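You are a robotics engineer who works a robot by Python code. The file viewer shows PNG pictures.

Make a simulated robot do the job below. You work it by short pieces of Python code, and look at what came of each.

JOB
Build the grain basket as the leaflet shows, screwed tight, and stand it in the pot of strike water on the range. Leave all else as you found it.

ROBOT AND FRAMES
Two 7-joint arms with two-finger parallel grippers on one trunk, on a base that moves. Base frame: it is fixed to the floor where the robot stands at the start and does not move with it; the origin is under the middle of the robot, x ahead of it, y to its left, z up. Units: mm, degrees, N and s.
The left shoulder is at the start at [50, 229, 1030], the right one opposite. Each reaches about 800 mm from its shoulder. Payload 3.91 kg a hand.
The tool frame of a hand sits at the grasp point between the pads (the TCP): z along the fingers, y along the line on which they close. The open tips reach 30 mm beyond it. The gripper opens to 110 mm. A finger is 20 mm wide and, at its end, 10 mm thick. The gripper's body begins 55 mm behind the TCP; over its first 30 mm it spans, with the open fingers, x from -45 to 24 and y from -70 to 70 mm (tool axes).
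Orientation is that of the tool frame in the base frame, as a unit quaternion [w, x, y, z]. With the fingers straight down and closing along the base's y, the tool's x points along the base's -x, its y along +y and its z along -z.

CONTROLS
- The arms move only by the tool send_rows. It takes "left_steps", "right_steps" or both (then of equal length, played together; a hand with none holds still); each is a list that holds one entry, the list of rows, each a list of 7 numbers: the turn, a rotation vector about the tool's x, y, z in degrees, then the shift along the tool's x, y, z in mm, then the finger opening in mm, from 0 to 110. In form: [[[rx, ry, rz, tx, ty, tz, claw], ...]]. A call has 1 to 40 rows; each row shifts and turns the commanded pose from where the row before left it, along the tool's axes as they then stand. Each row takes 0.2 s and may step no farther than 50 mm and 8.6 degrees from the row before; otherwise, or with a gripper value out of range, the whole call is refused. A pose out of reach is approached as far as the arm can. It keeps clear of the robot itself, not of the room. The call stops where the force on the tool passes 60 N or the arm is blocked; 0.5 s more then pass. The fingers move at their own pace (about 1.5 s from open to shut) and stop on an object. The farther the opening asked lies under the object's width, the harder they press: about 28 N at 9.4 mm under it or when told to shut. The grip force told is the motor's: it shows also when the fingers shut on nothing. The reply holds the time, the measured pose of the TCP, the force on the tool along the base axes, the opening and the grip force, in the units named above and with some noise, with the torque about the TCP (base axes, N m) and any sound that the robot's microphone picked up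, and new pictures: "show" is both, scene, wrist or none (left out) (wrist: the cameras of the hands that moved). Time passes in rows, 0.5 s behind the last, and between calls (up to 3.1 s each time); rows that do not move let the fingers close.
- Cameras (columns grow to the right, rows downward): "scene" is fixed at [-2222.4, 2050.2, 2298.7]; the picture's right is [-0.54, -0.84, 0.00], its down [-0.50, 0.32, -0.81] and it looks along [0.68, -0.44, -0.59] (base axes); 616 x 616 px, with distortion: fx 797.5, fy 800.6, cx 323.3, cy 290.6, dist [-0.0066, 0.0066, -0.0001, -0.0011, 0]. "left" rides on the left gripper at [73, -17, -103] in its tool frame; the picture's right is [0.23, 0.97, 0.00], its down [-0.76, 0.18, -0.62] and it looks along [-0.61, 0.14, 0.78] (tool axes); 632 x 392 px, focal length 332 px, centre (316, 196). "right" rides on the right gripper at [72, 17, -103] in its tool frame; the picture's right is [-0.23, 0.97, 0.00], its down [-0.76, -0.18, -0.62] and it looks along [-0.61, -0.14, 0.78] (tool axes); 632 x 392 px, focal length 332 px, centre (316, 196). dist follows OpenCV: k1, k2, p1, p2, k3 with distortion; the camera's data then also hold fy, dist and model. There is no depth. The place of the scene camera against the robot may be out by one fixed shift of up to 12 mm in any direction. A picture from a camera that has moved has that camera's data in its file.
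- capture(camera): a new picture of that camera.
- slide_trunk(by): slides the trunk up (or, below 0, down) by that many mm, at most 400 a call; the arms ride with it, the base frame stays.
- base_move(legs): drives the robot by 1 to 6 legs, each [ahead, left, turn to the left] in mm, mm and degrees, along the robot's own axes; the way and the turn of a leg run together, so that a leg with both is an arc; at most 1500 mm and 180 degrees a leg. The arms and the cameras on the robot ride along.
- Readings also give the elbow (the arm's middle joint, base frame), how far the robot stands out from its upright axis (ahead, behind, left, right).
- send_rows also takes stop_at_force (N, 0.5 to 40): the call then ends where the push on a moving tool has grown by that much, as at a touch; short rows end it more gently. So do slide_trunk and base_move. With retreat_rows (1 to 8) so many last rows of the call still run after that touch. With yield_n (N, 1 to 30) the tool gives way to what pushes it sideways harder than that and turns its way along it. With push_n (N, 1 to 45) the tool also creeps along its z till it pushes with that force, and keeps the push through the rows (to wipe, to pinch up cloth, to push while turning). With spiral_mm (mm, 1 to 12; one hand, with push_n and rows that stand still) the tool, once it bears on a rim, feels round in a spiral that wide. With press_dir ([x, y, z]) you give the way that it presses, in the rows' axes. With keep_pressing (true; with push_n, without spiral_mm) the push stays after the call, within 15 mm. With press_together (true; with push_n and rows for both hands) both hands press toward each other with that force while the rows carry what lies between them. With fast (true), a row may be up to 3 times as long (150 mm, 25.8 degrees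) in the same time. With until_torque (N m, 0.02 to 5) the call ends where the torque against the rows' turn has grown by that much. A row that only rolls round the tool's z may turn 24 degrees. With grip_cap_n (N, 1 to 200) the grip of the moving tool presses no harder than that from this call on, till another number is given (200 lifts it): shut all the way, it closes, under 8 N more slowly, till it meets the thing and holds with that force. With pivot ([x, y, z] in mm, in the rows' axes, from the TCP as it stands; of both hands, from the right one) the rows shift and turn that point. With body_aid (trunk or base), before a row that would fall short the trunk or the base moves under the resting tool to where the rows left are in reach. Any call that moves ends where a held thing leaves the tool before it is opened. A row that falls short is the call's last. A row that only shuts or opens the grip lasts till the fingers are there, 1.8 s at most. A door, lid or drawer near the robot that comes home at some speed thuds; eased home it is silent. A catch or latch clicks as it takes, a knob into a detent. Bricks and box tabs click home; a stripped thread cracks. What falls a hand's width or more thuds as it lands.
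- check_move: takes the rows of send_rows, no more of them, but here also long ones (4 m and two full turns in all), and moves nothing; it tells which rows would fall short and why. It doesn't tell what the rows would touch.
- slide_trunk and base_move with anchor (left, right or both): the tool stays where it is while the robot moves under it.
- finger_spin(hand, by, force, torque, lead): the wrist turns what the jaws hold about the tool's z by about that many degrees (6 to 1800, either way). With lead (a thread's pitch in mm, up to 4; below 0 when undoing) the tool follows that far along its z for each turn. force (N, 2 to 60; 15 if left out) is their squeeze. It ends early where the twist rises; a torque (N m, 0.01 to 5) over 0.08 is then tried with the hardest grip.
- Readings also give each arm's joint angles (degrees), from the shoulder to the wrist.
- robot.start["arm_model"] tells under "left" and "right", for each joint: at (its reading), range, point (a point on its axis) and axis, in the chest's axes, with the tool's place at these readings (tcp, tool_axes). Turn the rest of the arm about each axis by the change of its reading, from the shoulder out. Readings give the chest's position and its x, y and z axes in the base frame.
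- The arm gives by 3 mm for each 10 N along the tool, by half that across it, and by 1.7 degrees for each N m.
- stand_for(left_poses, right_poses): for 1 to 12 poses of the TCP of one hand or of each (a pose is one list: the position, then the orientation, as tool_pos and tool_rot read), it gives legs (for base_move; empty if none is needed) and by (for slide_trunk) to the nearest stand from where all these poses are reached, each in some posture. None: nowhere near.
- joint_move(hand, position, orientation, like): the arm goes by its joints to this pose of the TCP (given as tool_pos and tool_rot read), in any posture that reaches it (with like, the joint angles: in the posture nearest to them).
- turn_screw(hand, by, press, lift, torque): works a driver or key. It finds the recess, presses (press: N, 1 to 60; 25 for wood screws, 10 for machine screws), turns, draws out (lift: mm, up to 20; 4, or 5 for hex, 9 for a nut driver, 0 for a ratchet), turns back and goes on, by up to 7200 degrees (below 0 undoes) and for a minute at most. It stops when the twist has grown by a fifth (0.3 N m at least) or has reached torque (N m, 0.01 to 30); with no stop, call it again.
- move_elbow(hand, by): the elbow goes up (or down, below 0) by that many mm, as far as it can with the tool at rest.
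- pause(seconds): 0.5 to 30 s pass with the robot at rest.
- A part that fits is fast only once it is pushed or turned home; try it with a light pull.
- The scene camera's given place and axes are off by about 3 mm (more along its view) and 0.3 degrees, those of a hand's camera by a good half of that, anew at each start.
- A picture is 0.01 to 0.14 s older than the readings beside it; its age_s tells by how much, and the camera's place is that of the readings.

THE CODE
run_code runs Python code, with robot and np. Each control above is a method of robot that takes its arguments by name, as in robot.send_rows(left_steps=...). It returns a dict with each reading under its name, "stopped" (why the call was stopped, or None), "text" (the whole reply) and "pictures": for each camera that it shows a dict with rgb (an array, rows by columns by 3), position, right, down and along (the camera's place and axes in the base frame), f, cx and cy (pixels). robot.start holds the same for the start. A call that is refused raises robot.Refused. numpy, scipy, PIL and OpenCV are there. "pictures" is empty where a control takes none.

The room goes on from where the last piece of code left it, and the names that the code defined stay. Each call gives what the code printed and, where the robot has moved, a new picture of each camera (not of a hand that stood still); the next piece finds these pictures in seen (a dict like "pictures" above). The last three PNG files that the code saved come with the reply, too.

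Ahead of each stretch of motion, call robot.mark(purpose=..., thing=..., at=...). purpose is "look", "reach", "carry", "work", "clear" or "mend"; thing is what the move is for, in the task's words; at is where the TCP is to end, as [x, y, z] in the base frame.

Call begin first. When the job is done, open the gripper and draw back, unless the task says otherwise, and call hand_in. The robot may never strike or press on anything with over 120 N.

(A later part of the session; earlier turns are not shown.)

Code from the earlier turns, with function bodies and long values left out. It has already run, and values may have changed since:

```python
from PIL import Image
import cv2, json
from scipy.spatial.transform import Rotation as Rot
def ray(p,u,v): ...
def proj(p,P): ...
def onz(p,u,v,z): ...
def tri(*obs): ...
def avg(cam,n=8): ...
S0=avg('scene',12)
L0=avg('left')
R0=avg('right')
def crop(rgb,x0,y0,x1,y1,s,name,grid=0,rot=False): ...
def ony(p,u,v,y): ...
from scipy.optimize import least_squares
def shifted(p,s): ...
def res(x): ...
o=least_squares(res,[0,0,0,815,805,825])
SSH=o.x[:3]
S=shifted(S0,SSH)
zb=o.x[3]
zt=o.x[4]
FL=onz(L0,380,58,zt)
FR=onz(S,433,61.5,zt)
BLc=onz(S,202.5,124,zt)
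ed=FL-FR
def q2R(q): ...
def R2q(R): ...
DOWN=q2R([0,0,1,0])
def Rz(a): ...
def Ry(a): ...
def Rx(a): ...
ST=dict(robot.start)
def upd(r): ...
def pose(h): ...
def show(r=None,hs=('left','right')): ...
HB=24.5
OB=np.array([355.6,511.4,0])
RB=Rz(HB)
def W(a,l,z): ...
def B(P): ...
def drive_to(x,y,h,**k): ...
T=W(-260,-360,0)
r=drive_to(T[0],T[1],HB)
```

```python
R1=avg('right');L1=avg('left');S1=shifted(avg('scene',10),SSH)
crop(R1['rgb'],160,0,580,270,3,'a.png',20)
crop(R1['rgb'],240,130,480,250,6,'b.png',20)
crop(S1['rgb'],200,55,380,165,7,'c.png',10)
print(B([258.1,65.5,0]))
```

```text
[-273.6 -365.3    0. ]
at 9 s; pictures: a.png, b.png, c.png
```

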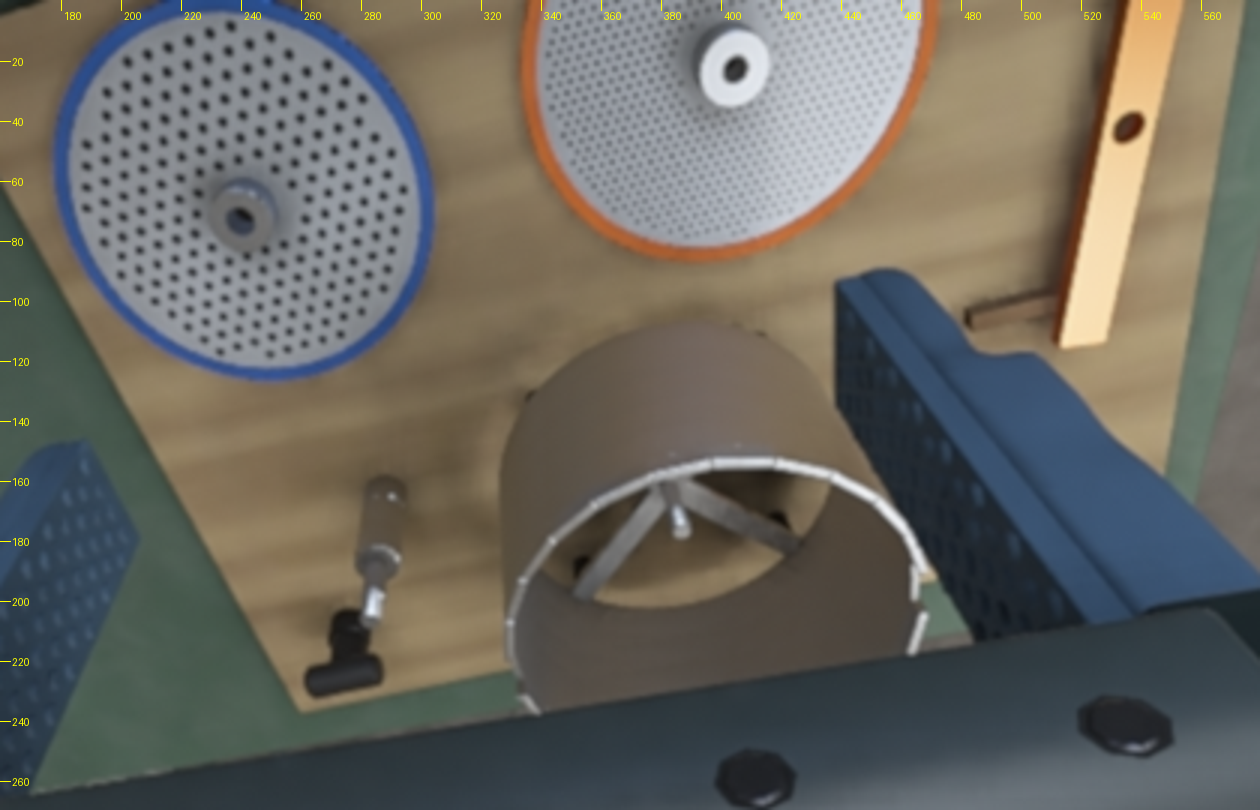

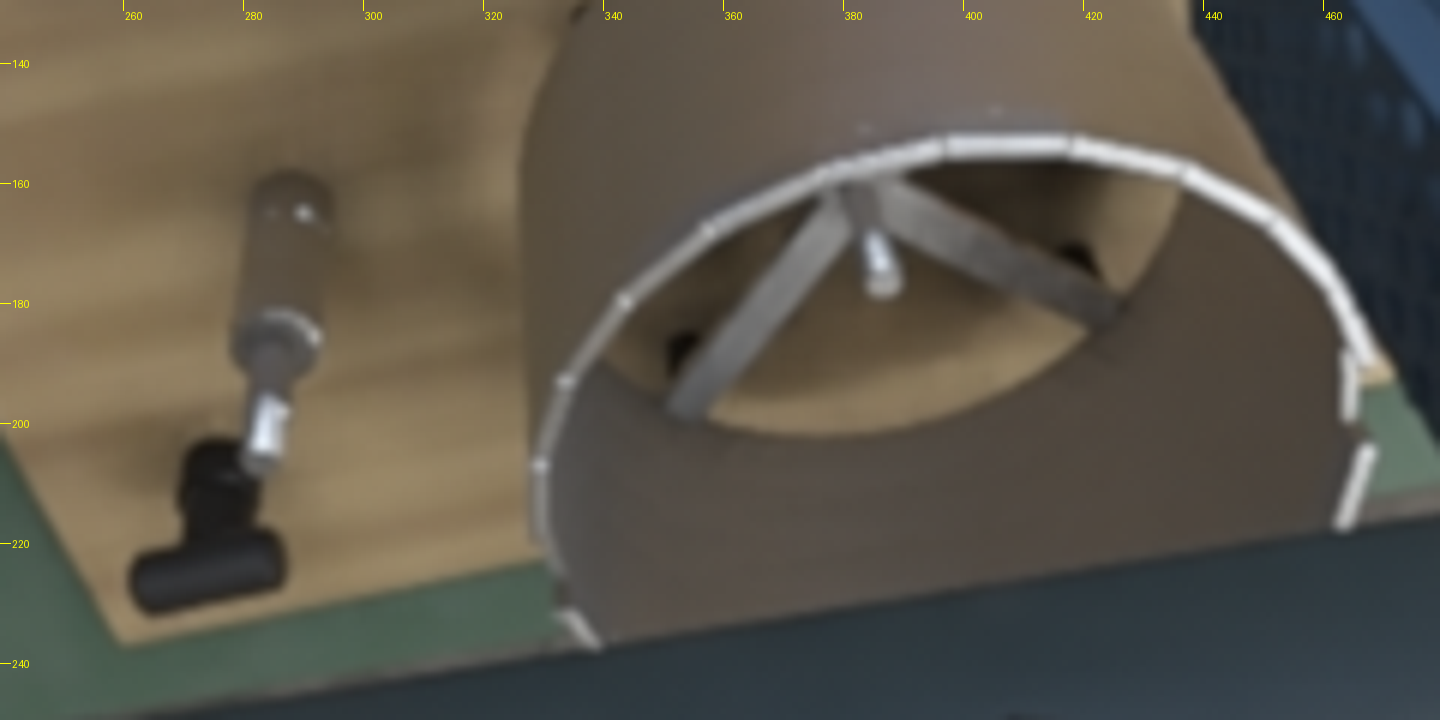

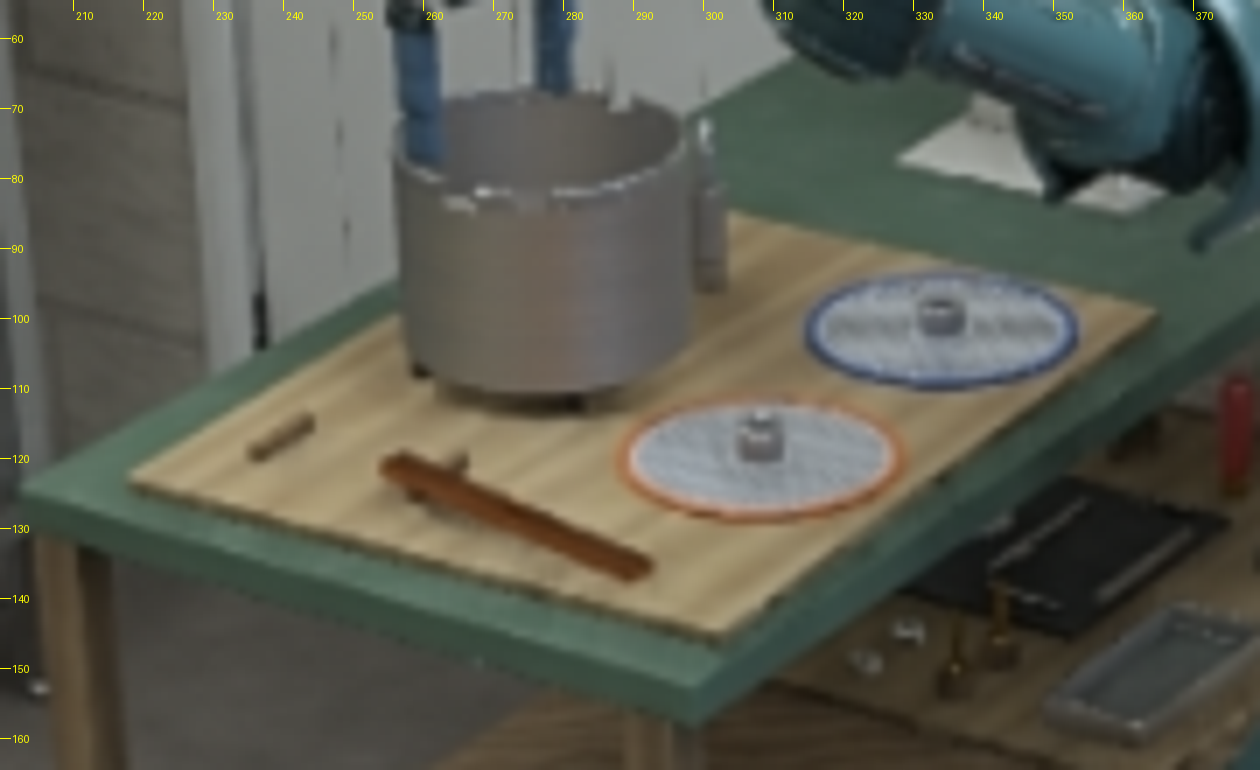

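```python
def camrel(h,p):
    P,R=pose(h)
    return R.inv().apply(p['position']-P),R.inv().apply(np.array([p['right'],p['down'],p['along']]))
CAM={'right':camrel('right',R1),'left':camrel('left',L1)};print(CAM)
def vcam(h,P,R):
    c,ax=CAM[h];a=R.apply(ax)
    return dict(position=np.array(P)+R.apply(c),right=a[0],down=a[1],along=a[2],f=331.6,cx=316.,cy=196.)
LBL=onz(S,360.5,85,802);LBR=onz(S,400.5,57.5,802);e=(LBR-LBL)/np.linalg.norm(LBR-LBL)
tops=[]
for uv,Bq in (((334.5,25.5),LBL),((376.5,3),LBR)):
    o,d=ray(S,*uv); t=((Bq-o)@e)/(d@e); tops.append(o+t*d)
LEAF=np.array([LBL,LBR,tops[1],tops[0]]);print(B(LEAF),onz(R1,92,115,802),LBL)
def mk(x): return x[:3],RB*Rot.from_rotvec(np.radians(x[3:]))*DOWN
tgt=np.array([[465,8],[110,8],[150,225],[440,225]])
def res(x):
    P,R=mk(x);return (proj(vcam('right',P,R),LEAF)-tgt).ravel()
o=least_squares(res,list(W(0,-900,1100))+[0,-30,0]);P,R=mk(o.x);print(B(P),o.x[3:],proj(vcam('right',P,R),LEAF),R.as_matrix()[:,2])

def rows_between(P0,R0,way,open0=None):
    rows=[];P,R=np.array(P0,float),R0
    for Pn,Rn,op in way:
        rv=np.degrees((R.inv()*Rn).as_rotvec());t=R.inv().apply(np.array(Pn)-P)
        rows.append([*map(float,rv),*map(float,t),float(op)]);P,R=np.array(Pn,float),Rn
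    return rows
from scipy.spatial.transform import Slerp
def path(P0,R0,o0,keys,v=40,w=7.5,rnd=25,ease=True,nmin=1):
    # keys: (P,R,opening); rounded corners, eased ends
    Ps=[np.array(P0,float)];Rs=[R0];Os=[o0]
    for P,R,o in keys:
        Ps.append(np.array(P,float) if P is not None else Ps[-1]);Rs.append(R if R is not None else Rs[-1]);Os.append(o if o is not None else Os[-1])
    c=[0]
    for i in range(1,len(Ps)):
        c.append(c[-1]+max(np.linalg.norm(Ps[i]-Ps[i-1])/v,np.degrees((Rs[i-1].inv()*Rs[i]).magnitude())/w,1e-3))
    c=np.array(c);Ps=np.array(Ps);sl=Slerp(c,Rot.concatenate(Rs))
    L=c[-1]
    if ease and L>1.2:
        n=int(np.ceil(L+1));wts=np.ones(n);wts[0]=.55;wts[-1]=.45
    else: n=max(int(np.ceil(L)),1);wts=np.ones(n)
    if n<nmin: wts=np.ones(nmin)
    ss=np.minimum(np.cumsum(wts)/wts.sum()*L,L)
    out=[]
    for s in ss:
        h=min(rnd/v,s,L-s)
        q=np.linspace(s-h,s+h,9)
        Pm=np.array([np.interp(q,c,Ps[:,k]).mean() for k in range(3)])
        out.append((Pm,sl([s])[0],float(np.interp(s,c,Os))))
    return out
CMD={h:[*pose(h),110.] for h in('left','right')}
def plan(h,keys,**k):
    P0,R0,o0=CMD[h];w=path(P0,R0,o0,keys,**k);return rows_between(P0,R0,w),w
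def chk(h,keys,**k):
    rows,w=plan(h,keys,**k);print(len(rows),robot.check_move(**{h+'_steps':[rows]})['text'])
chk('right',[(P,R,110)])
```

```text
{'right': (array([  73.1,   18.1, -101.5]), array([[-0.2,  1. , -0. ],
       [-0.8, -0.2, -0.6],
       [-0.6, -0.1,  0.8]])), 'left': (array([  74. ,  -16.1, -102.5]), array([[ 0.2,  1. , -0. ],
       [-0.8,  0.2, -0.6],
       [-0.6,  0.1,  0.8]]))}
[[  150.   -756.4   802. ]
 [  166.5 -1195.9   802. ]
 [  319.6 -1190.1  1058.9]
 [  298.4  -750.8  1065.5]] [ 796.  -119.1  802. ] [ 805.7 -114.7  802. ]
[ -79.7 -963.5 1085.6] [ -2.5 -40.3  15.6] [[464.2   6.4]
 [110.7   6.1]
 [152.2 227.4]
 [437.8 226.9]] [ 0.6  0.3 -0.8]
17 right hand would fall short: row 13, 14, 15, 16, 17 (row 13: joint 6, 7 at its end (1 is at the shoulder); short by 31.0 mm and 2.0 degrees; another posture of the arm reaches the last pose; with body_aid the robot looks for a place from which the rows are in reach)
at 9 s; pictures: scene
```

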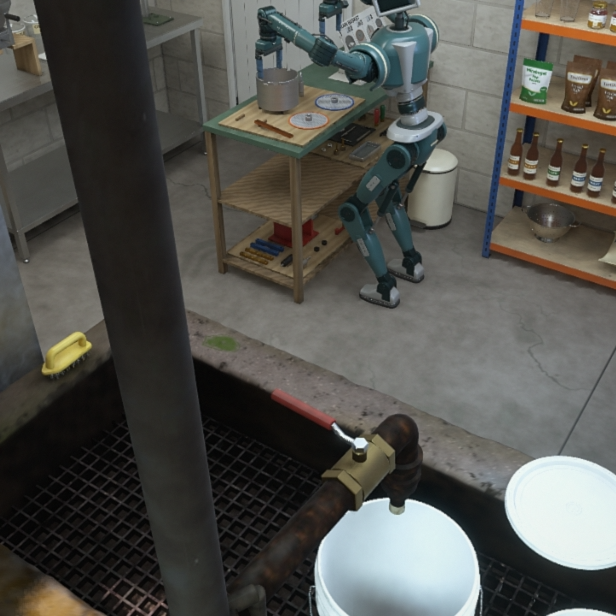

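```python
AM=robot.start['arm_model']
def fk(h,q,chest=None,head=None,links=False):
    m=AM[h];Rm=np.eye(3);t=np.zeros(3);pts=[]
    for i in range(7):
        p=np.array(m['point'][i]);a=np.array(m['axis'][i],float);a/=np.linalg.norm(a)
        pts.append(Rm@p+t)
        Ri=cv2.Rodrigues(a*np.radians(q[i]-m['at'][i]))[0]
        t=t+Rm@(p-Ri@p);Rm=Rm@Ri
    P=Rm@np.array(m['tcp'])+t;M=Rm@np.array(m['tool_axes']).T
    c=np.array(ST['chest position']) if chest is None else np.array(chest)
    C=np.array(ST['chest axes']).T if head is None else Rz(head).as_matrix()
    if links: return c+(C@np.array(pts).T).T
    return c+C@P,Rot.from_matrix(C@M)
def ik(h,P,R,q0,chest=None,head=None,wq=.02):
    rg=np.array(AM[h]['range']);q0=np.clip(q0,rg[:,0]+1.01,rg[:,1]-1.01)
    def f(q):
        p,r=fk(h,q,chest,head);return np.r_[p-P,np.degrees((r*R.inv()).as_rotvec())*4,(q-q0)*wq]
    o=least_squares(f,q0,bounds=(rg[:,0]+1,rg[:,1]-1));return o.x,np.linalg.norm(o.fun[:6])
print(fk('right',ST['right_joint angles'])[0],pose('right')[0])
print('shelf post',B(onz(S,487,256,0)),'bin',B(onz(S,430,222,0)))
for l in(-700,-760,-820,-880):
    def res(x):
        P,R=mk(x);return np.r_[(proj(vcam('right',P,R),LEAF)-tgt).ravel(),(B(P)[1]-l)*5]
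    o=least_squares(res,list(W(0,-900,1100))+[0,-30,0]);P,R=mk(o.x);print(B(P),o.x[3:],proj(vcam('right',P,R),LEAF).tolist().__repr__()[:0],proj(vcam('right',P,R),LEAF).ravel())
    chk('right',[(P,R,110)]);print(ik('right',P,R,ST['right_joint angles']))
```

```text
[ 577.9  210.  1201.3] [ 578.1  210.7 1202.7]
shelf post [-566.  -873.4    0. ] bin [ -166.2 -1016.      0. ]
[ -40.7 -702.6 1029.4] [-29.  -41.2  -7.3]  [408.  -12.5 146.6  22.  183.3 188.5 390.1 249.2]
11 right hand would fall short: row 7, 8, 9, 10, 11 (row 7: joint 4 at its end (1 is at the shoulder); short by 40.0 mm and 5.0 degrees; the last pose is in reach with the trunk moved by -250.0 mm; with body_aid the robot looks for a place from which the rows are in reach)
(array([ 109.8,   69.2, -101.2,  143. , -109.3,  114. , -100.3]), np.float64(124.84973499128596))
[ -45.6 -761.5  997.1] [-24.5 -47.4  -4. ]  [436.2 -10.9 119.2  18.1 175.5 197.2 410.6 255.1]
13 right hand would fall short: row 7, 8, 9, 10, 11, 12, 13 (row 7: joint 4 at its end (1 is at the shoulder); short by 33.0 mm and 4.0 degrees; the last pose is in reach with the trunk moved by -250.0 mm; with body_aid the robot looks for a place from which the rows are in reach)
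(array([  92.8,  141.6, -107.4,  143. , -121.3,   33.8, -171. ]), np.float64(102.4702702291516))
[ -62.5 -820.6 1031.6] [-17.4 -44.4   2.4]  [454.5  -7.7 111.6  16.4 162.3 209.1 423.  248.3]
14 right hand would fall short: row 7, 8, 9, 10, 11, 12, 13, 14 (row 7: joint 4 at its end (1 is at the shoulder); short by 19.0 mm and 2.0 degrees; the last pose is in reach with the trunk moved by -150.0 mm; with body_aid the robot looks for a place from which the rows are in reach)
(array([  57.9,  146. ,  -80.8,  143. , -102.2,   20.2, -171. ]), np.float64(44.53510889254698))
[ -72.4 -880.2 1068. ] [-10.8 -41.    8.4]  [461.1  -2.4 111.   12.7 154.  217.9 431.7 238.8]
15 right hand would fall short: row 8, 9, 10, 11, 12, 13, 14, 15 (row 8: joint 4 at its end (1 is at the shoulder); short by 25.0 mm and 2.0 degrees; another posture of the arm reaches the last pose; with body_aid the robot looks for a place from which the rows are in reach)
(array([  63.7,  146. ,  -73.4,  142.6,  -99.2,   34.5, -171. ]), np.float64(49.444476423820326))
at 9 s; pictures: scene
```

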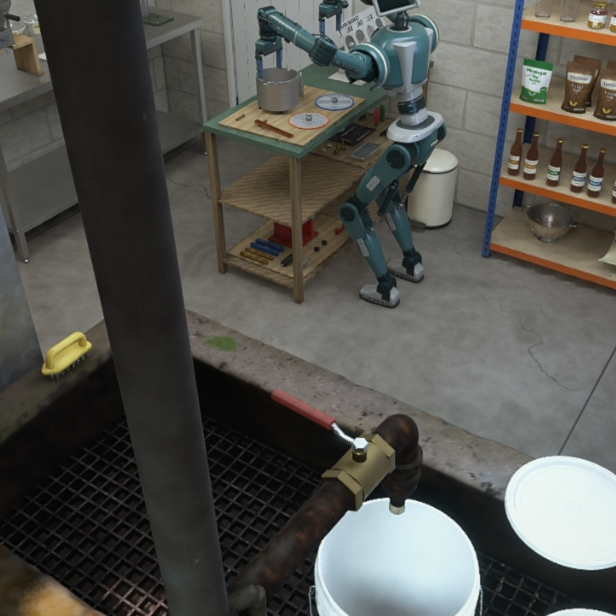

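```python
from scipy.optimize import minimize
from scipy import ndimage as ndi
MASKP={'right':np.array([(0,355),(25,305),(58,273),(78,272),(133,190),(150,185),(172,150),(190,147),(206,180),(170,264),(485,212),(438,135),(438,92),(460,89),(485,117),(505,117),(583,196),(600,196),(625,228),(632,240),(632,392),(0,392)])}
def sdfmask(poly):
    m=np.zeros((392+800,632+800),np.uint8);m[400:792,400:1032]=1
    cv2.fillPoly(m,[(poly+400).astype(np.int32)],0)
    return ndi.distance_transform_edt(m)-ndi.distance_transform_edt(1-m)
SD={'right':sdfmask(MASKP['right'])}
def vis(h,uv): return ndi.map_coordinates(SD[h],[np.clip(uv[:,1]+400,0,1190),np.clip(uv[:,0]+400,0,1430)],order=1)
g=np.array([(u,v) for u in np.linspace(0,1,9) for v in np.linspace(0,.88,6)])
def leafpt(g): return LEAF[0]+g[:,:1]*(LEAF[1]-LEAF[0])+g[:,1:]*(LEAF[3]-LEAF[0])
GP=leafpt(g);eu=(LEAF[1]-LEAF[0]);eu/=np.linalg.norm(eu);ev=LEAF[3]-LEAF[0];ev/=np.linalg.norm(ev)
q0=np.array(ST['right_joint angles']);rg=np.array(AM['right']['range'])
def score(q,pr=False):
    P,R=fk('right',q);c=vcam('right',P,R)
    if ((GP-c['position'])@c['along']).min()<50: return 1e3
    uv=proj(c,GP);J=np.stack([proj(c,GP+eu)-uv,proj(c,GP+ev)-uv],-1);s=np.linalg.svd(J,compute_uv=False)[:,1]
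    v=vis('right',uv)
    if pr: print(q,B(P),'px/mm',round(s.min(),2),round(s.mean(),2),'vis',round(v.min(),1))
    return -5*(s.min()+s.mean())+np.sum(np.minimum(v-6,0)**2)*.003+np.sum((q-q0)**2)*8e-5+max(0,1030-P[2])*.02
best=[]
rng=np.random.default_rng(0)
for i in range(14):
    o=minimize(score,np.clip(q0+rng.normal(0,25,7),rg[:,0]+8,rg[:,1]-8),bounds=list(zip(rg[:,0]+8,rg[:,1]-8)),method='L-BFGS-B',options=dict(eps=.05,maxiter=120))
    best.append((o.fun,o.x))
best.sort(key=lambda t:t[0])
for f,q in best[:6]: print(round(f,2),end=' ');score(q,True)
```

```text
-2.95 [ 153.8    2.   -95.3   97.9  -44.9  101.1 -101. ] [  -9.6 -354.7 1242.5] px/mm 0.28 0.36 vis 5.3
-2.7 [136.9  25.4 -83.5  84.9 -71.3 107.  -89.9] [ 140.1 -472.3 1343.7] px/mm 0.24 0.33 vis 2.5
-1.86 [ 149.9   14.2 -105.5   96.6  -60.1   89.8  -86.7] [ 112.3 -405.5 1259. ] px/mm 0.22 0.31 vis -5.6
-1.8 [117.    9.3 -94.5  92.  -80.1 107.  -92.9] [ 155.6 -405.2 1128.4] px/mm 0.19 0.29 vis -4.8
1000.0 1000.0
at 9 s; pictures: none, as the robot has not moved
```

```python
from scipy.optimize import differential_evolution
def fkv(h,Q,chest=None,head=None):
    m=AM[h];n=len(Q);Rm=np.tile(np.eye(3),(n,1,1));t=np.zeros((n,3));pts=[]
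    for i in range(7):
        p=np.array(m['point'][i]);a=np.array(m['axis'][i],float);a/=np.linalg.norm(a)
        pts.append(Rm@p+t)
        Ri=Rot.from_rotvec(np.radians(Q[:,i]-m['at'][i])[:,None]*a).as_matrix()
        t=t+np.einsum('nij,nj->ni',Rm,p-Ri@p);Rm=Rm@Ri
    P=Rm@np.array(m['tcp'])+t;M=Rm@np.array(m['tool_axes']).T
    c=np.array(ST['chest position']) if chest is None else np.array(chest)
    C=np.array(ST['chest axes']).T if head is None else Rz(head).as_matrix()
    return c+P@C.T,C@M,c+np.stack(pts,1)@C.T
def scorev(Q,wq=4e-5,full=False):
    Q=Q.T;P,M,_=fkv('right',Q);c,ax=CAM['right'];C=P+M@c;A=np.einsum('nij,kj->nki',M,ax)
    def pr(G):
        d=np.einsum('nki,ngi->ngk',A,G[None]-C[:,None]);z=np.maximum(d[...,2],20);return np.stack([316+331.6*d[...,0]/z,196+331.6*d[...,1]/z],-1),d[...,2]
    uv,z=pr(GP);a=pr(GP+eu)[0]-uv;b=pr(GP+ev)[0]-uv
    s=np.linalg.svd(np.stack([a,b],-1),compute_uv=False)[...,1];s=np.minimum(s,1.2)
    v=vis('right',uv.reshape(-1,2)).reshape(len(Q),-1)
    f=-5*(s.min(1)+s.mean(1))+np.sum(np.minimum(v-6,0)**2,1)*.003+np.sum((Q-q0)**2,1)*wq+np.maximum(0,1030-P[:,2])*.02+np.maximum(0,100-z.min(1))*.1
    if full: return f,s.min(1),s.mean(1),v.min(1)
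    return f
sol=[]
for wq in(2e-4,1e-4,4e-5):
    o=differential_evolution(lambda Q:scorev(Q,wq),list(zip(rg[:,0]+8,rg[:,1]-8)),vectorized=True,updating='deferred',popsize=30,maxiter=250,seed=1,polish=False,x0=np.clip(q0,rg[:,0]+9,rg[:,1]-9))
    P,R=fk('right',o.x);print(wq,o.x,B(P),[round(float(x[0]),2) for x in scorev(o.x[:,None],wq,True)],np.degrees((RB.inv()*R*DOWN.inv()).as_rotvec()),proj(vcam('right',P,R),LEAF).ravel());sol.append((o.x,P,R))
    chk('right',[(P,R,110)])
```

```text
0.0002 [118.4 111.3 -53.9  56.1 -64.4 106.7 -76.2] [ -126.3 -1080.   1239.3] [-2.16, 0.42, 0.52, 1.04] [  90.6   -5.  -117.7] [174.9 148.9 384.8 222.  455.7  63.7 192.1 -25.3]
21 every row is in reach
0.0001 [-28.5  16.4 111.7  88.2 -54.3  98.8 -74.3] [-268.7 -976.5 1030.2] [0.12, 0.54, 0.54, 0.78] [ 132.6  -11.5 -113.8] [203.6 196.9 441.7 175.1 425.8  15.2 188.3  32.6]
25 right hand would fall short: row 8, 9, 10, 11 (row 8: joint 4 at its end (1 is at the shoulder); short by 23.0 mm and 6.0 degrees; another posture of the arm reaches the last pose; with body_aid the robot looks for a place from which the rows are in reach)
4e-05 [ 134.7  134.4  -88.5   51.4  -42.2   98.9 -100. ] [ -191.5 -1088.8  1039.2] [-4.34, 0.53, 0.6, -4.81] [ 117.4   -4.1 -109.2] [164.5 160.5 418.6 196.5 450.7   3.7 178.4 -22.3]
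23 every row is in reach
at 9 s; pictures: scene
```

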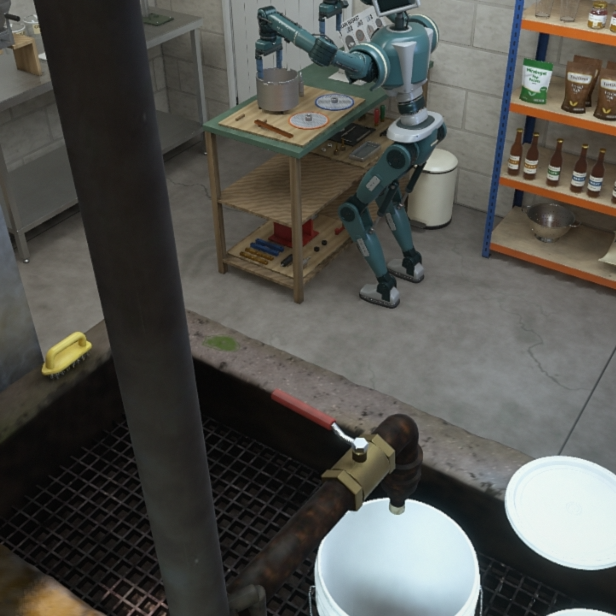

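```python
def rectify(p,O,ex,ey,w,h,s):
    xs,ys=np.meshgrid(np.arange(int(w*s))/s,np.arange(int(h*s))/s)
    P=O+xs.reshape(-1,1)*ex+ys.reshape(-1,1)*ey
    uv=proj(p,P).astype(np.float32).reshape(*xs.shape,2)
    return cv2.remap(p['rgb'],uv[...,0],uv[...,1],cv2.INTER_CUBIC)
Image.fromarray(rectify(R1,LEAF[3]-eu*30+ev*20,eu,-ev,300,350,2.5)).save('a.png')
def vscore(P,R):
    c=vcam('right',P,R);uv=proj(c,GP);J=np.stack([proj(c,GP+eu)-uv,proj(c,GP+ev)-uv],-1);s=np.linalg.svd(J,compute_uv=False)[:,1];v=vis('right',uv)
    return s.min(),s.mean(),v.min(),np.sum(np.minimum(v-4,0)**2)
cands=[]
for a in(-80,-40,0):
  for l in(-850,-920,-990,-1050):
    for z in(1080,1130,1180):
        P=W(a,l,z)
        def f(x):
            R=RB*Rot.from_rotvec(np.radians(x))*DOWN;s0,s1,vm,pen=vscore(P,R);return -5*(s0+s1)+pen*.003+1e-4*x[2]**2
        o=minimize(f,[-5,-35,10],method='Nelder-Mead',options=dict(xatol=.3,fatol=.01));R=RB*Rot.from_rotvec(np.radians(o.x))*DOWN
        cands.append((o.fun,a,l,z,o.x,P,R))
cands.sort(key=lambda t:t[0])
for f,a,l,z,x,P,R in cands[:18]:
    rows,w=plan('right',[(W(110,-720,1180),RB*Rot.from_rotvec(np.radians(x*.5))*DOWN,110),(P,R,110)],rnd=120)
    print(round(f,2),a,l,z,x,np.round(vscore(P,R)[:3],2).tolist(),robot.check_move(right_steps=[rows])['text'][:130])
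```

```text
-5.88 0 -920 1180 [ -4.1 -22.1  15.6] [0.73, 0.74, -12.38] right hand would fall short: row 13, 14, 15, 16 (row 13: joint 6, 7 at its end (1 is at the shoulder); short by 4.0 mm and 0.0 deg
-5.85 -40 -920 1180 [ -4.7 -25.5  17.3] [0.67, 0.69, -9.94] right hand would fall short: row 14, 15, 16, 17 (row 14: joint 6, 7 at its end (1 is at the shoulder); short by 21.0 mm and 1.0 de
-5.22 0 -850 1180 [ -4.3 -22.1  12.8] [0.68, 0.72, -15.75] right hand would fall short: row 14, 15 (row 14: joint 6, 7 at its end (1 is at the shoulder); short by 5.0 mm and 0.0 degrees; an
-4.71 -80 -850 1130 [-12.8 -33.8  11.7] [0.52, 0.65, -11.2] right hand would fall short: row 15, 16 (row 15: joint 6, 7 at its end (1 is at the shoulder); short by 37.0 mm and 3.0 degrees; a
-4.52 -80 -920 1180 [ -5.2 -30.6  11.6] [0.57, 0.65, -11.41] right hand would fall short: row 14, 15, 16, 17 (row 14: joint 6, 7 at its end (1 is at the shoulder); short by 11.0 mm and 1.0 de
-4.39 -40 -990 1180 [  5.2 -27.6  21.1] [0.59, 0.69, -19.46] right hand would fall short: row 13, 14, 15, 16, 17, 18 (row 13: joint 7 at its end (1 is at the shoulder); short by 26.0 mm and 2
-4.34 -80 -850 1080 [-13.5 -39.7  10.4] [0.5, 0.67, -13.97] right hand would fall short: row 15, 16, 17 (row 15: joint 4, 7 at its end (1 is at the shoulder); short by 16.0 mm and 1.0 degree
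-4.34 -40 -920 1130 [ -3.7 -31.6  14.8] [0.66, 0.73, -21.84] right hand would fall short: row 14, 15, 16, 17 (row 14: joint 7 at its end (1 is at the shoulder); short by 24.0 mm and 2.0 degre
-3.92 -80 -850 1180 [ -5.5 -30.5  10.9] [0.56, 0.64, -17.1] right hand would fall short: row 15, 16 (row 15: joint 6, 7 at its end (1 is at the shoulder); short by 20.0 mm and 1.0 degrees; a
-3.89 -80 -920 1130 [ -7.7 -35.5  13.1] [0.57, 0.68, -16.5] right hand would fall short: row 14, 15, 16, 17 (row 14: joint 7 at its end (1 is at the shoulder); short by 29.0 mm and 2.0 degre
-3.32 -40 -850 1180 [ -5.4 -26.1  10.5] [0.6, 0.67, -20.48] right hand would fall short: row 14, 15 (row 14: joint 6, 7 at its end (1 is at the shoulder); short by 5.0 mm and 0.0 degrees; an
-3.14 0 -850 1130 [ -6.5 -25.1   9.4] [0.64, 0.74, -22.02] right hand would fall short: row 15 (row 15: joint 7 at its end (1 is at the shoulder); short by 17.0 mm and 1.0 degrees; another 
-3.14 -80 -990 1180 [ -4.6 -29.   12.9] [0.6, 0.65, -18.28] right hand would fall short: row 14, 15, 16, 17, 18, 19 (row 14: joint 6, 7 at its end (1 is at the shoulder); short by 9.0 mm and
-3.06 -40 -850 1130 [ -5.3 -30.3  10.7] [0.61, 0.71, -22.95] right hand would fall short: row 15, 16 (row 15: joint 7 at its end (1 is at the shoulder); short by 21.0 mm and 2.0 degrees; anot
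-2.68 -40 -850 1080 [ -5.8 -35.6  10.6] [0.59, 0.74, -22.87] right hand would fall short: row 15, 16 (row 15: joint 7 at its end (1 is at the shoulder); short by 39.0 mm and 3.0 degrees; anot
-2.35 -80 -990 1130 [ -2.9 -35.7  13.6] [0.61, 0.68, -17.33] right hand would fall short: row 14, 15, 16, 17, 18, 19 (row 14: joint 6, 7 at its end (1 is at the shoulder); short by 18.0 mm an
-2.34 -40 -920 1080 [ -3.5 -36.4  12.1] [0.63, 0.76, -23.6] right hand would fall short: row 14, 15, 16, 17 (row 14: joint 7 at its end (1 is at the shoulder); short by 27.0 mm and 2.0 degre
-2.11 -80 -990 1080 [ -2.5 -41.3  13.5] [0.59, 0.7, -17.95] right hand would fall short: row 14, 15, 16, 17, 18, 19 (row 14: joint 7 at its end (1 is at the shoulder); short by 32.0 mm and 2
at 9 s; pictures: scene, a.png
```

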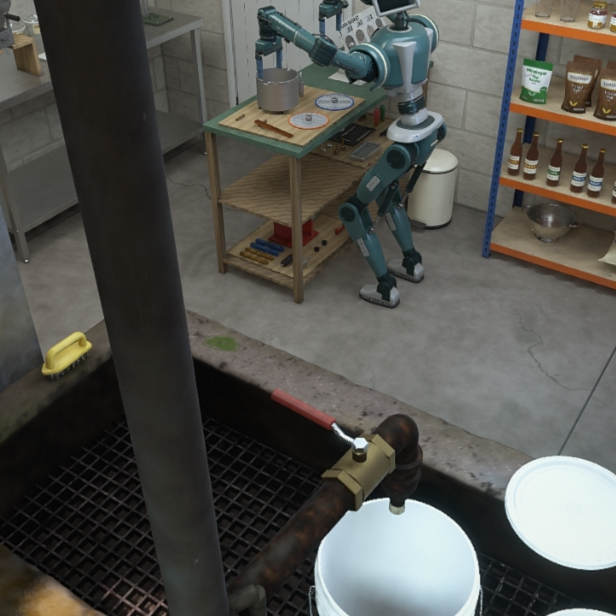

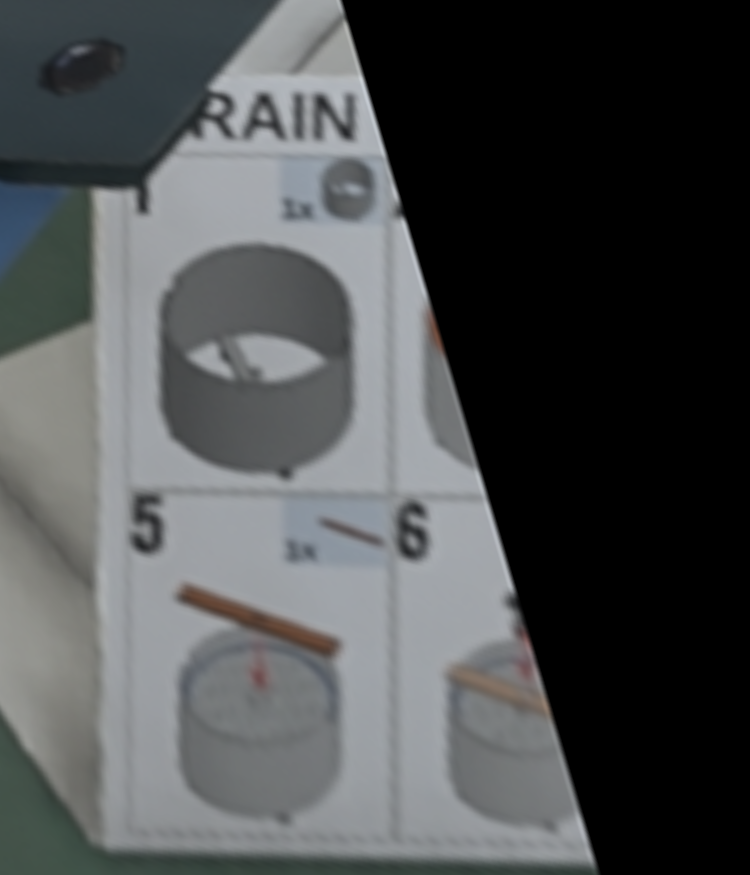

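```python
cands=[]
for a in(-20,20,60,100):
  for l in(-680,-740,-800,-860,-920):
    for z in(1130,1180,1230):
        P=W(a,l,z)
        def f(x):
            R=RB*Rot.from_rotvec(np.radians(x))*DOWN;s0,s1,vm,pen=vscore(P,R);return -5*(s0+s1)+pen*.002+.02*max(0,x[2]+12)**2
        o=min((minimize(f,x0,method='Nelder-Mead',options=dict(xatol=.3,fatol=.01)) for x0 in([-15,-25,-15],[-15,-15,-45])),key=lambda o:o.fun);R=RB*Rot.from_rotvec(np.radians(o.x))*DOWN
        cands.append((o.fun,a,l,z,o.x,P,R))
cands.sort(key=lambda t:t[0])
for f,a,l,z,x,P,R in cands[:18]:
    rows,w=plan('right',[(W(110,-620,1190),RB*Rot.from_rotvec(np.radians(x*.6))*DOWN,110),(P,R,110)],rnd=120)
    print(round(f,2),a,l,z,x,np.round(vscore(P,R)[:3],2).tolist(),proj(vcam('right',P,R),LEAF).ravel().round(),robot.check_move(right_steps=[rows])['text'][:130])
```

```text
-4.22 -20 -800 1230 [ -8.3 -13.  -12.3] [0.35, 0.52, -2.36] [411.  15. 192. 117. 213. 266. 464. 219.] right hand would fall short: row 12, 13, 14 (row 12: joint 1, 6 at its end (1 is at the shoulder); short by 18.0 mm and 1.0 degree
-4.1 -20 -740 1180 [-14.9 -18.7 -16.5] [0.32, 0.5, 2.0] [405.   4. 194. 109. 218. 256. 450. 231.] right hand would fall short: row 11, 12 (row 11: joint 1, 6 at its end (1 is at the shoulder); short by 7.0 mm and 0.0 degrees; an
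-4.1 -20 -740 1130 [-16.5 -23.3 -17.6] [0.33, 0.53, -2.52] [410.  -3. 188. 108. 220. 259. 457. 248.] right hand would fall short: row 13 (row 13: joint 4, 6 at its end (1 is at the shoulder); short by 17.0 mm and 1.0 degrees; the l
-3.99 20 -740 1180 [-17.  -13.4 -17. ] [0.3, 0.5, 2.23] [413.   2. 199. 112. 212. 263. 454. 242.] every row is in reach
-3.92 -20 -740 1230 [-11.3 -16.4 -17.4] [0.31, 0.48, 2.16] [389.   2. 193. 114. 220. 254. 442. 206.] right hand would fall short: row 11, 12 (row 11: joint 1, 6 at its end (1 is at the shoulder); short by 18.0 mm and 1.0 degrees; a
-3.84 -20 -800 1180 [ -9.9 -16.8 -12.3] [0.37, 0.56, -9.67] [420.   9. 184. 114. 210. 272. 473. 237.] right hand would fall short: row 11, 12, 13 (row 11: joint 1, 6 at its end (1 is at the shoulder); short by 3.0 mm and 0.0 degrees
-3.8 60 -740 1180 [-18.6  -7.8 -17.6] [0.27, 0.49, 2.17] [417.   2. 204. 117. 204. 270. 456. 249.] every row is in reach
-3.79 20 -740 1230 [-16.  -10.7 -15.7] [0.29, 0.47, 2.16] [410.   3. 205. 107. 214. 250. 447. 218.] right hand would fall short: row 12 (row 12: joint 1, 6 at its end (1 is at the shoulder); short by 12.0 mm and 1.0 degrees; anoth
-3.76 20 -800 1230 [ -9.8  -7.2 -11.9] [0.33, 0.52, -5.92] [417.  21. 194. 121. 203. 275. 470. 229.] right hand would fall short: row 12, 13 (row 12: joint 1, 6 at its end (1 is at the shoulder); short by 27.0 mm and 1.0 degrees; a
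-3.69 -20 -680 1130 [-19.3 -24.5 -21.1] [0.28, 0.46, 2.87] [381.   5. 191. 110. 223. 250. 427. 243.] right hand would fall short: row 11, 12 (row 11: joint 4 at its end (1 is at the shoulder); short by 12.0 mm and 1.0 degrees; the 
-3.66 60 -740 1230 [-20.1  -5.6 -12.6] [0.27, 0.47, 1.7] [427.   2. 212.  95. 200. 240. 443. 225.] every row is in reach
-3.61 -20 -680 1180 [-16.4 -21.3 -21.1] [0.28, 0.45, 2.64] [373.   3. 192. 113. 223. 249. 422. 221.] every row is in reach
-3.54 -20 -680 1230 [-17.5 -17.7 -16.3] [0.28, 0.43, 2.22] [379.   2. 195.  96. 212. 231. 410. 206.] right hand would fall short: row 12 (row 12: joint 1, 6 at its end (1 is at the shoulder); short by 3.0 mm and 0.0 degrees; anothe
-3.54 20 -680 1130 [-21.1 -19.8 -22.1] [0.26, 0.46, 0.61] [383.   0. 194. 113. 218. 258. 425. 253.] every row is in reach
-3.52 100 -740 1180 [-20.1  -1.8 -18.1] [0.24, 0.47, 0.65] [421.   1. 208. 122. 195. 275. 454. 252.] every row is in reach
-3.48 20 -680 1180 [-17.9 -16.4 -21.9] [0.26, 0.44, 1.77] [374.   2. 195. 117. 217. 257. 421. 229.] every row is in reach
-3.38 20 -680 1230 [-19.  -12.9 -18.1] [0.26, 0.42, 2.74] [385.   2. 203. 103. 212. 238. 414. 211.] every row is in reach
-3.38 100 -740 1230 [-16.7  -0.6 -18.5] [0.24, 0.44, 2.61] [407.   2. 208. 123. 201. 267. 448. 216.] every row is in reach
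at 9 s; pictures: scene
```

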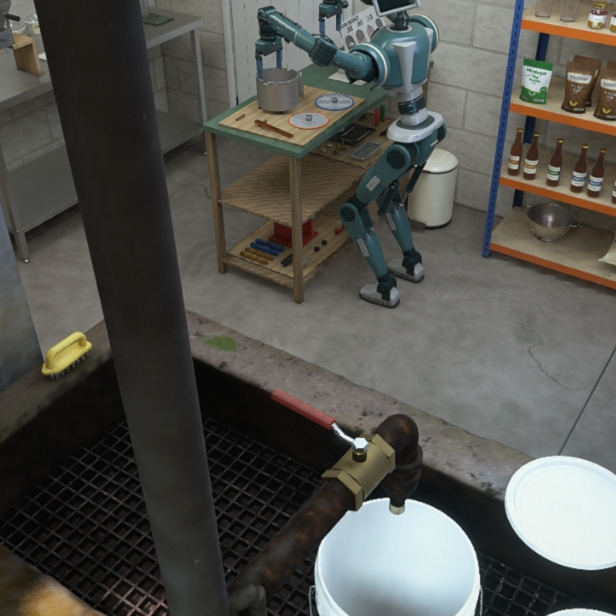

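```python
g=np.array([(u,v) for u in np.linspace(.25,.98,8) for v in np.linspace(0.03,.88,6)]);GP=leafpt(g)
cands=[]
for a in(0,40,80):
  for l in(-820,-880,-940,-1000):
    for z in(1100,1140,1180):
      for ym in(-12,0,10):
        P=W(a,l,z)
        def f(x):
            R=RB*Rot.from_rotvec(np.radians(x))*DOWN;s0,s1,vm,pen=vscore(P,R);return -5*(s0+s1)+pen*.002+.02*max(0,x[2]-ym)**2
        o=minimize(f,[-10,-22,ym],method='Nelder-Mead',options=dict(xatol=.3,fatol=.01));R=RB*Rot.from_rotvec(np.radians(o.x))*DOWN
        cands.append((o.fun,a,l,z,o.x,P,R))
cands.sort(key=lambda t:t[0]);ok=[]
for f,a,l,z,x,P,R in cands[:70]:
    rows,w=plan('right',[(W(110,-660,1190),RB*Rot.from_rotvec(np.radians(x*.6))*DOWN,110),(P,R,110)],rnd=120)
    t=robot.check_move(right_steps=[rows])['text']
    if t.startswith('every'):
        ok.append((x,P,R));print(round(f,2),a,l,z,x,np.round(vscore(P,R)[:3],2).tolist(),proj(vcam('right',P,R),LEAF).ravel().round())
```

```text
-5.77 0 -880 1140 [-19.2 -23.2  -0. ] [0.5, 0.65, 2.37] [538. -24. 202.  29. 202. 221. 514. 262.]
-5.58 0 -880 1140 [ -7.  -23.  -11.8] [0.48, 0.64, 2.63] [473. -53. 178.  90. 224. 270. 542. 220.]
-5.47 80 -820 1180 [ -9.3 -12.2  11.6] [0.57, 0.69, -10.68] [410. -10.  89.   1.  53. 212. 401. 239.]
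-5.47 0 -880 1100 [ -9.1 -27.9 -12. ] [0.49, 0.67, -7.03] [496. -68. 171.  83. 225. 269. 553. 237.]
-5.44 80 -820 1100 [ -5.7 -18.8  11.3] [0.77, 0.86, -21.28] [395. -17.   6.   5.  -2. 267. 396. 282.]
-5.41 40 -820 1140 [-10.9 -20.1  12.5] [0.66, 0.74, -20.1] [415.  -5.  75.  -7.  58. 217. 392. 257.]
-5.39 40 -880 1140 [-10.7 -17.4 -11.7] [0.45, 0.65, -2.61] [497. -60. 187.  85. 216. 274. 568. 238.]
-5.28 80 -820 1140 [-13.7 -13.7  12.1] [0.59, 0.72, -17.75] [436.  -5.  97.  -6.  53. 214. 407. 271.]
-5.24 0 -820 1180 [-12.4 -22.2  10.9] [0.58, 0.65, -12.26] [419.  -6. 115.  -2. 106. 197. 397. 230.]
-5.19 80 -880 1180 [-22.   -8.4  -0. ] [0.42, 0.62, -0.29] [561. -26. 228.  36. 193. 220. 552. 269.]
-4.97 80 -880 1180 [-10.9  -8.  -12. ] [0.39, 0.6, 1.21] [489. -52. 199.  91. 209. 273. 574. 219.]
-4.96 0 -820 1100 [-17.7 -27.8 -11.8] [0.41, 0.59, 1.43] [484. -50. 180.  67. 215. 245. 506. 256.]
-4.92 0 -820 1140 [-14.8 -24.5 -11.3] [0.42, 0.57, -0.6] [462. -48. 180.  70. 211. 243. 497. 232.]
-4.81 40 -820 1140 [-18.5 -18.  -11.5] [0.39, 0.58, 2.26] [485. -49. 194.  71. 206. 249. 513. 254.]
-4.48 0 -820 1140 [-10.2 -26.   11.1] [0.62, 0.7, -21.82] [408.  -9.  77.  -2.  85. 214. 390. 241.]
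-4.46 80 -820 1140 [-15.2 -13.  -18.3] [0.35, 0.56, 1.24] [461. -69. 191. 100. 211. 278. 541. 241.]
-4.42 80 -880 1140 [-11.  -13.  -13.3] [0.43, 0.66, -14.02] [498. -80. 184.  87. 206. 282. 591. 234.]
-4.32 40 -820 1100 [-17.9 -23.6 -15.2] [0.4, 0.6, -8.99] [486. -75. 181.  76. 214. 258. 529. 263.]
-4.17 0 -820 1100 [-11.  -29.7  11.1] [0.61, 0.73, -23.59] [413.  -8.  58.  -4.  77. 223. 389. 257.]
at 9 s; pictures: scene
```

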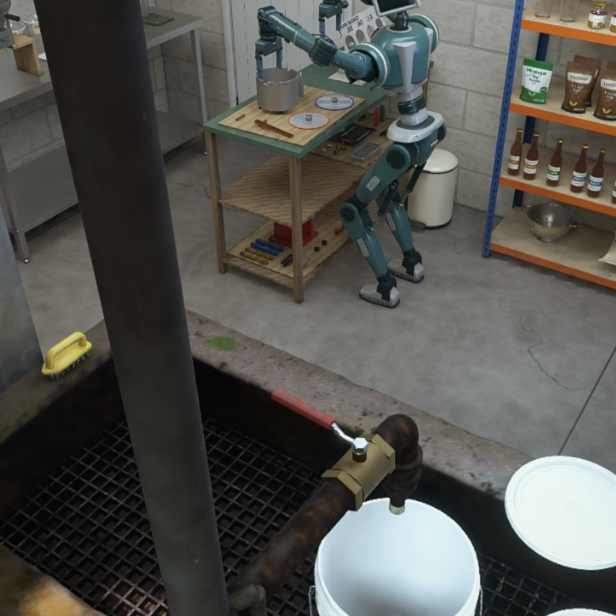

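```python
def sync(h,op=None):
    P,R=pose(h);CMD[h]=[P,R,CMD[h][2] if op is None else op]
def go(h,keys,pk={},hold=0,quiet=False,**k):
    rows,w=plan(h,keys,**pk)
    rows+= [[0,0,0,0,0,0,rows[-1][6]]]*hold
    r=upd(robot.send_rows(**{h+'_steps':[rows]},**k))
    if r['stopped'] or any(x in k for x in('push_n','yield_n')): sync(h,w[-1][2])
    else: CMD[h]=list(w[-1])
    if not quiet:
        show(r,(h,));P,R=pose(h);print('  B',B(P),'err',P-w[-1][0],np.degrees((R*w[-1][1].inv()).as_rotvec()))
    return r
def mark(p,t,at): robot.mark(purpose=p,thing=t,at=[round(float(v),1) for v in at])
x,P,R=ok[0]
mark('look','leaflet',P)
r=go('right',[(W(110,-660,1190),RB*Rot.from_rotvec(np.radians(x*.6))*DOWN,110),(P,R,110)],pk=dict(rnd=120))
R2=avg('right',10)
Image.fromarray(rectify(R2,LEAF[3]-eu*30+ev*20,eu,-ev,500,350,3)).save('a.png')
```

```text
stopped None t 12.0 base [258.1, 65.5, 23.5] chest [257.2, 63.8, 1157.4]
right [ 721.  -289.7 1138.4] x [-0.806, -0.443, -0.391] z [0.488, -0.125, -0.864] F [0.6, 0.6, -0.1] T [-0.02, 0.01, 0.01] open 110.0 gf 0.2 J [121.1, 107.5, -81.2, 126.7, -100.4, 108.5, -170.2]
  > right joints allow a turn about the tool's z of: [340.0, 0.0]
  > stops so far: 1
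  B [   0.3 -880.5 1138.4] err [ 0.5 -0.3 -1.6] [ 0.2 -0.2  0.2]
at 12 s; pictures: scene, right, a.png
```

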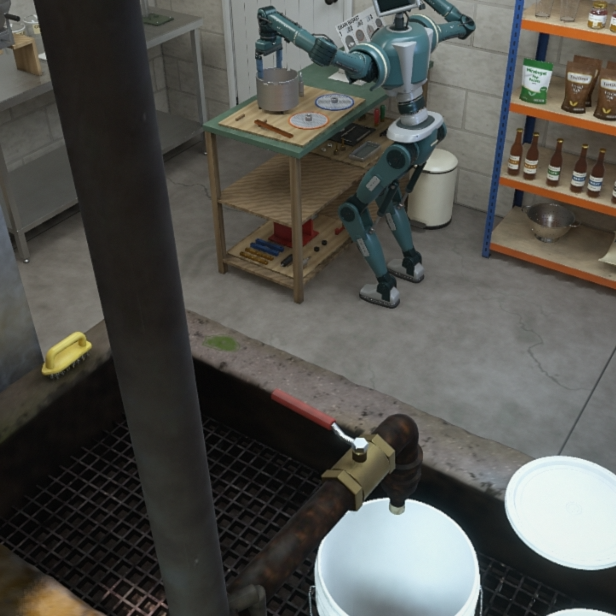

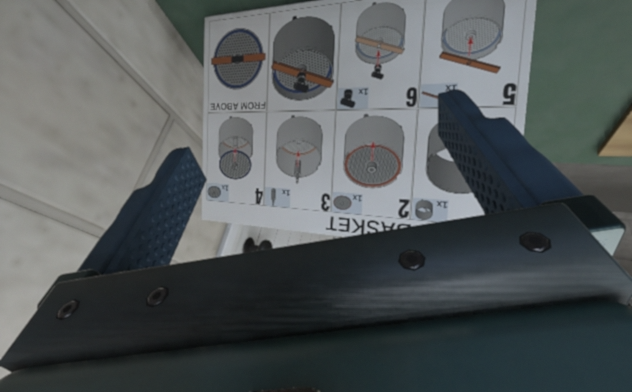

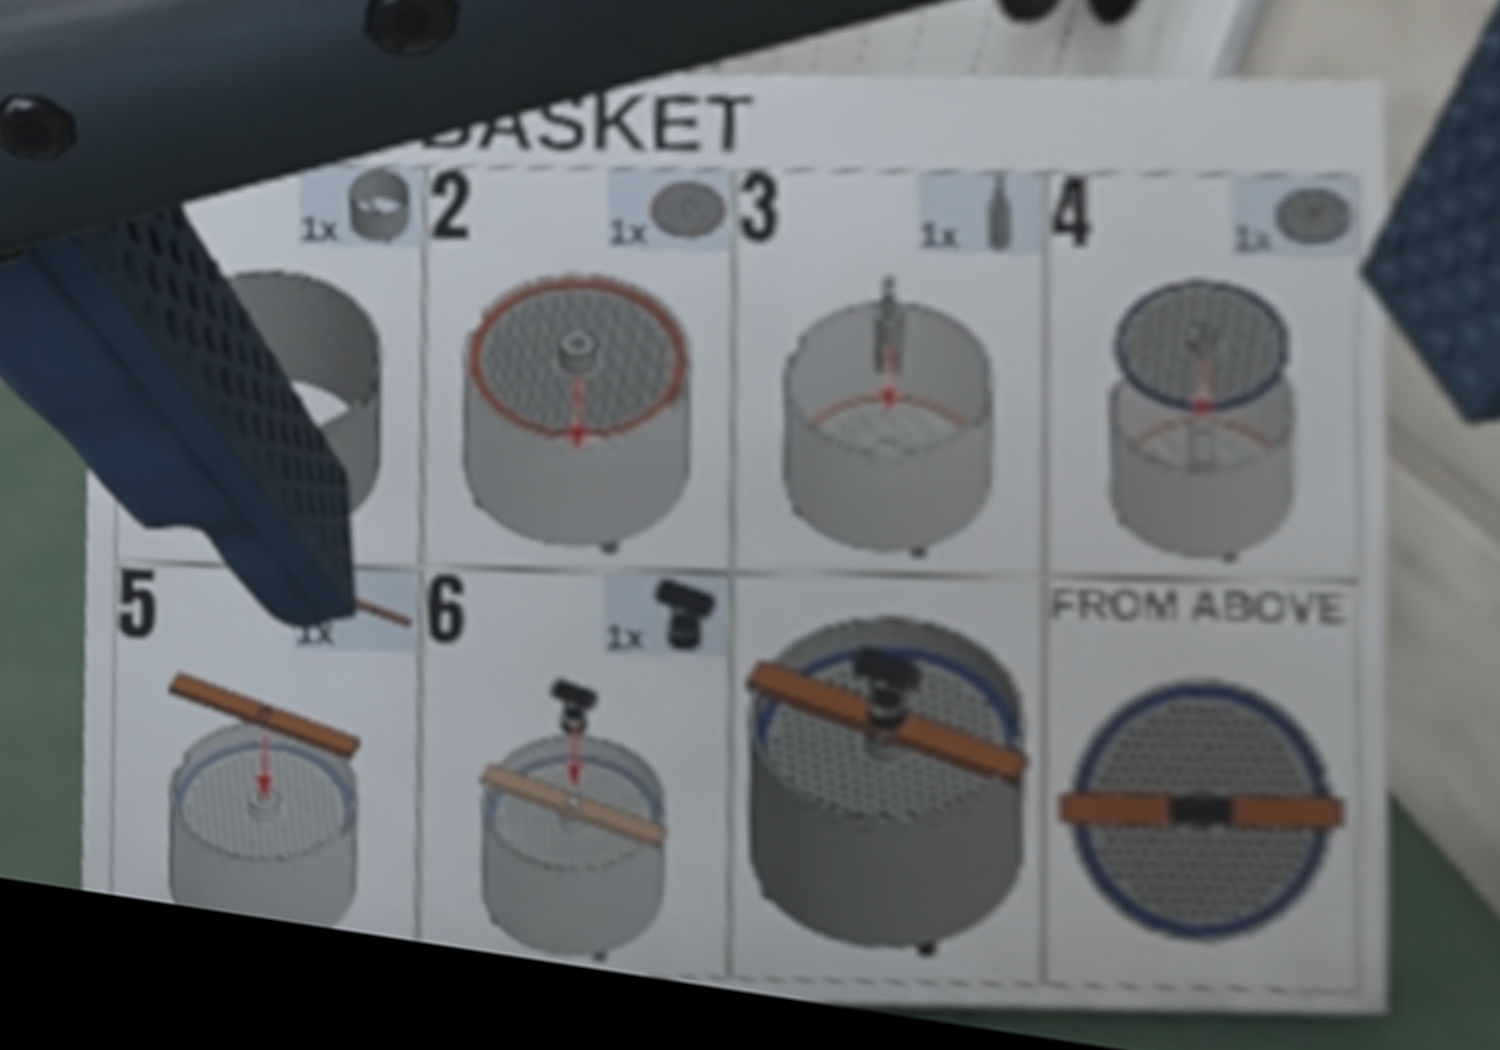

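```python
def ringpts(p,color,box):
    im=p['rgb'].astype(float);r,g_,b=im[...,0],im[...,1],im[...,2]
    if color=='o': m=((r-g_)/(r+g_+b+1)>.17)&(r>70)
    else: m=((b-r)/(r+g_+b+1)>.25)&((b-g_)/(r+g_+b+1)>.17)&(b>90)
    mm=np.zeros_like(m);x0,y0,x1,y1=box;mm[y0:y1,x0:x1]=m[y0:y1,x0:x1]
    v,u=np.nonzero(mm);return np.c_[u,v].astype(float)
def onzv(p,uv,z):
    d=np.outer((uv[:,0]-p['cx'])/p['f'],p['right'])+np.outer((uv[:,1]-p['cy'])/p.get('fy',p['f']),p['down'])+p['along']
    return p['position']+d*((z-p['position'][2])/d[:,2])[:,None]
def fitcirc(obs,x0,fixz=None,fixr=None):
    def f(x):
        z=x[2] if fixz is None else fixz;r=x[3] if fixr is None else fixr
        return np.concatenate([(np.linalg.norm(onzv(p,uv,z)[:,:2]-x[:2],axis=1)-r)/np.sqrt(len(uv))*10*400/abs(p['position'][2]-z) for p,uv in obs])
    o=least_squares(f,x0,loss='soft_l1');return o.x
oo=[(R0,ringpts(R0,'o',(520,70,632,205))),(L0,ringpts(L0,'o',(185,130,270,242))),(R1,ringpts(R1,'o',(325,0,480,95))),(L1,ringpts(L1,'o',(0,0,130,75)))]
xo=fitcirc(oo,[574,327,815,85]);print('orange',xo,B(xo[:3]))
for ob in oo: print(len(ob[1]),fitcirc([ob],xo,fixz=xo[2]),fitcirc([ob],xo,fixr=xo[3]))
bo=[(R0,ringpts(R0,'b',(370,180,475,235))),(L0,ringpts(L0,'b',(0,170,58,200))),(R1,ringpts(R1,'b',(170,0,310,130)))]
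xb=fitcirc(bo,[680,125,815,85]);print('blue',xb,B(xb[:3]),fitcirc(bo[2:],xb,fixz=xo[2]))
X,e_=tri((R0,614,162),(L0,184,209.5),(R1,404.6,22.6));print('orange hub',X,e_)
print('board corner R',tri((R0,338,227),(R1,135.5,15),(R2,598,153)))
print('bar hole',tri((L0,326.8,224.8),(R1,535.7,42),(L1,183.5,77)))
crop(L1['rgb'],0,0,280,250,4,'a.png',20)
crop(R1['rgb'],370,0,440,50,14,'b.png',10)
```

```text
orange [576.6 326.7 813.   88.1] [ 124.5 -259.8  813. ]
715 [575.4 328.2 805.   88.6] [574.  326.7 814.8  88.1]
724 [ 577.6  326.8 1865.5   87.9] [578.2 326.6 812.3  88.1]
909 [573.1 325.4 812.   87.7] [573.4 326.  810.8  88.1]
890 [578.6 327.1 813.   88.9] [576.6 329.1 816.8  88.1]
blue [674.2 119.8 818.3  86.3] [ 127.5 -488.4  818.3] [676.1 119.2 818.3  87.1]
orange hub [573.4 326.4 836.8] [0.4, 1.5, 1.8]
board corner R (array([677.4, -25.1, 904.5]), [99.9, 76.5, 171.8])
bar hole (array([568.2, 510.6, 826.2]), [0.7, 2.7, 2.7])
at 12 s; pictures: a.png, b.png
```

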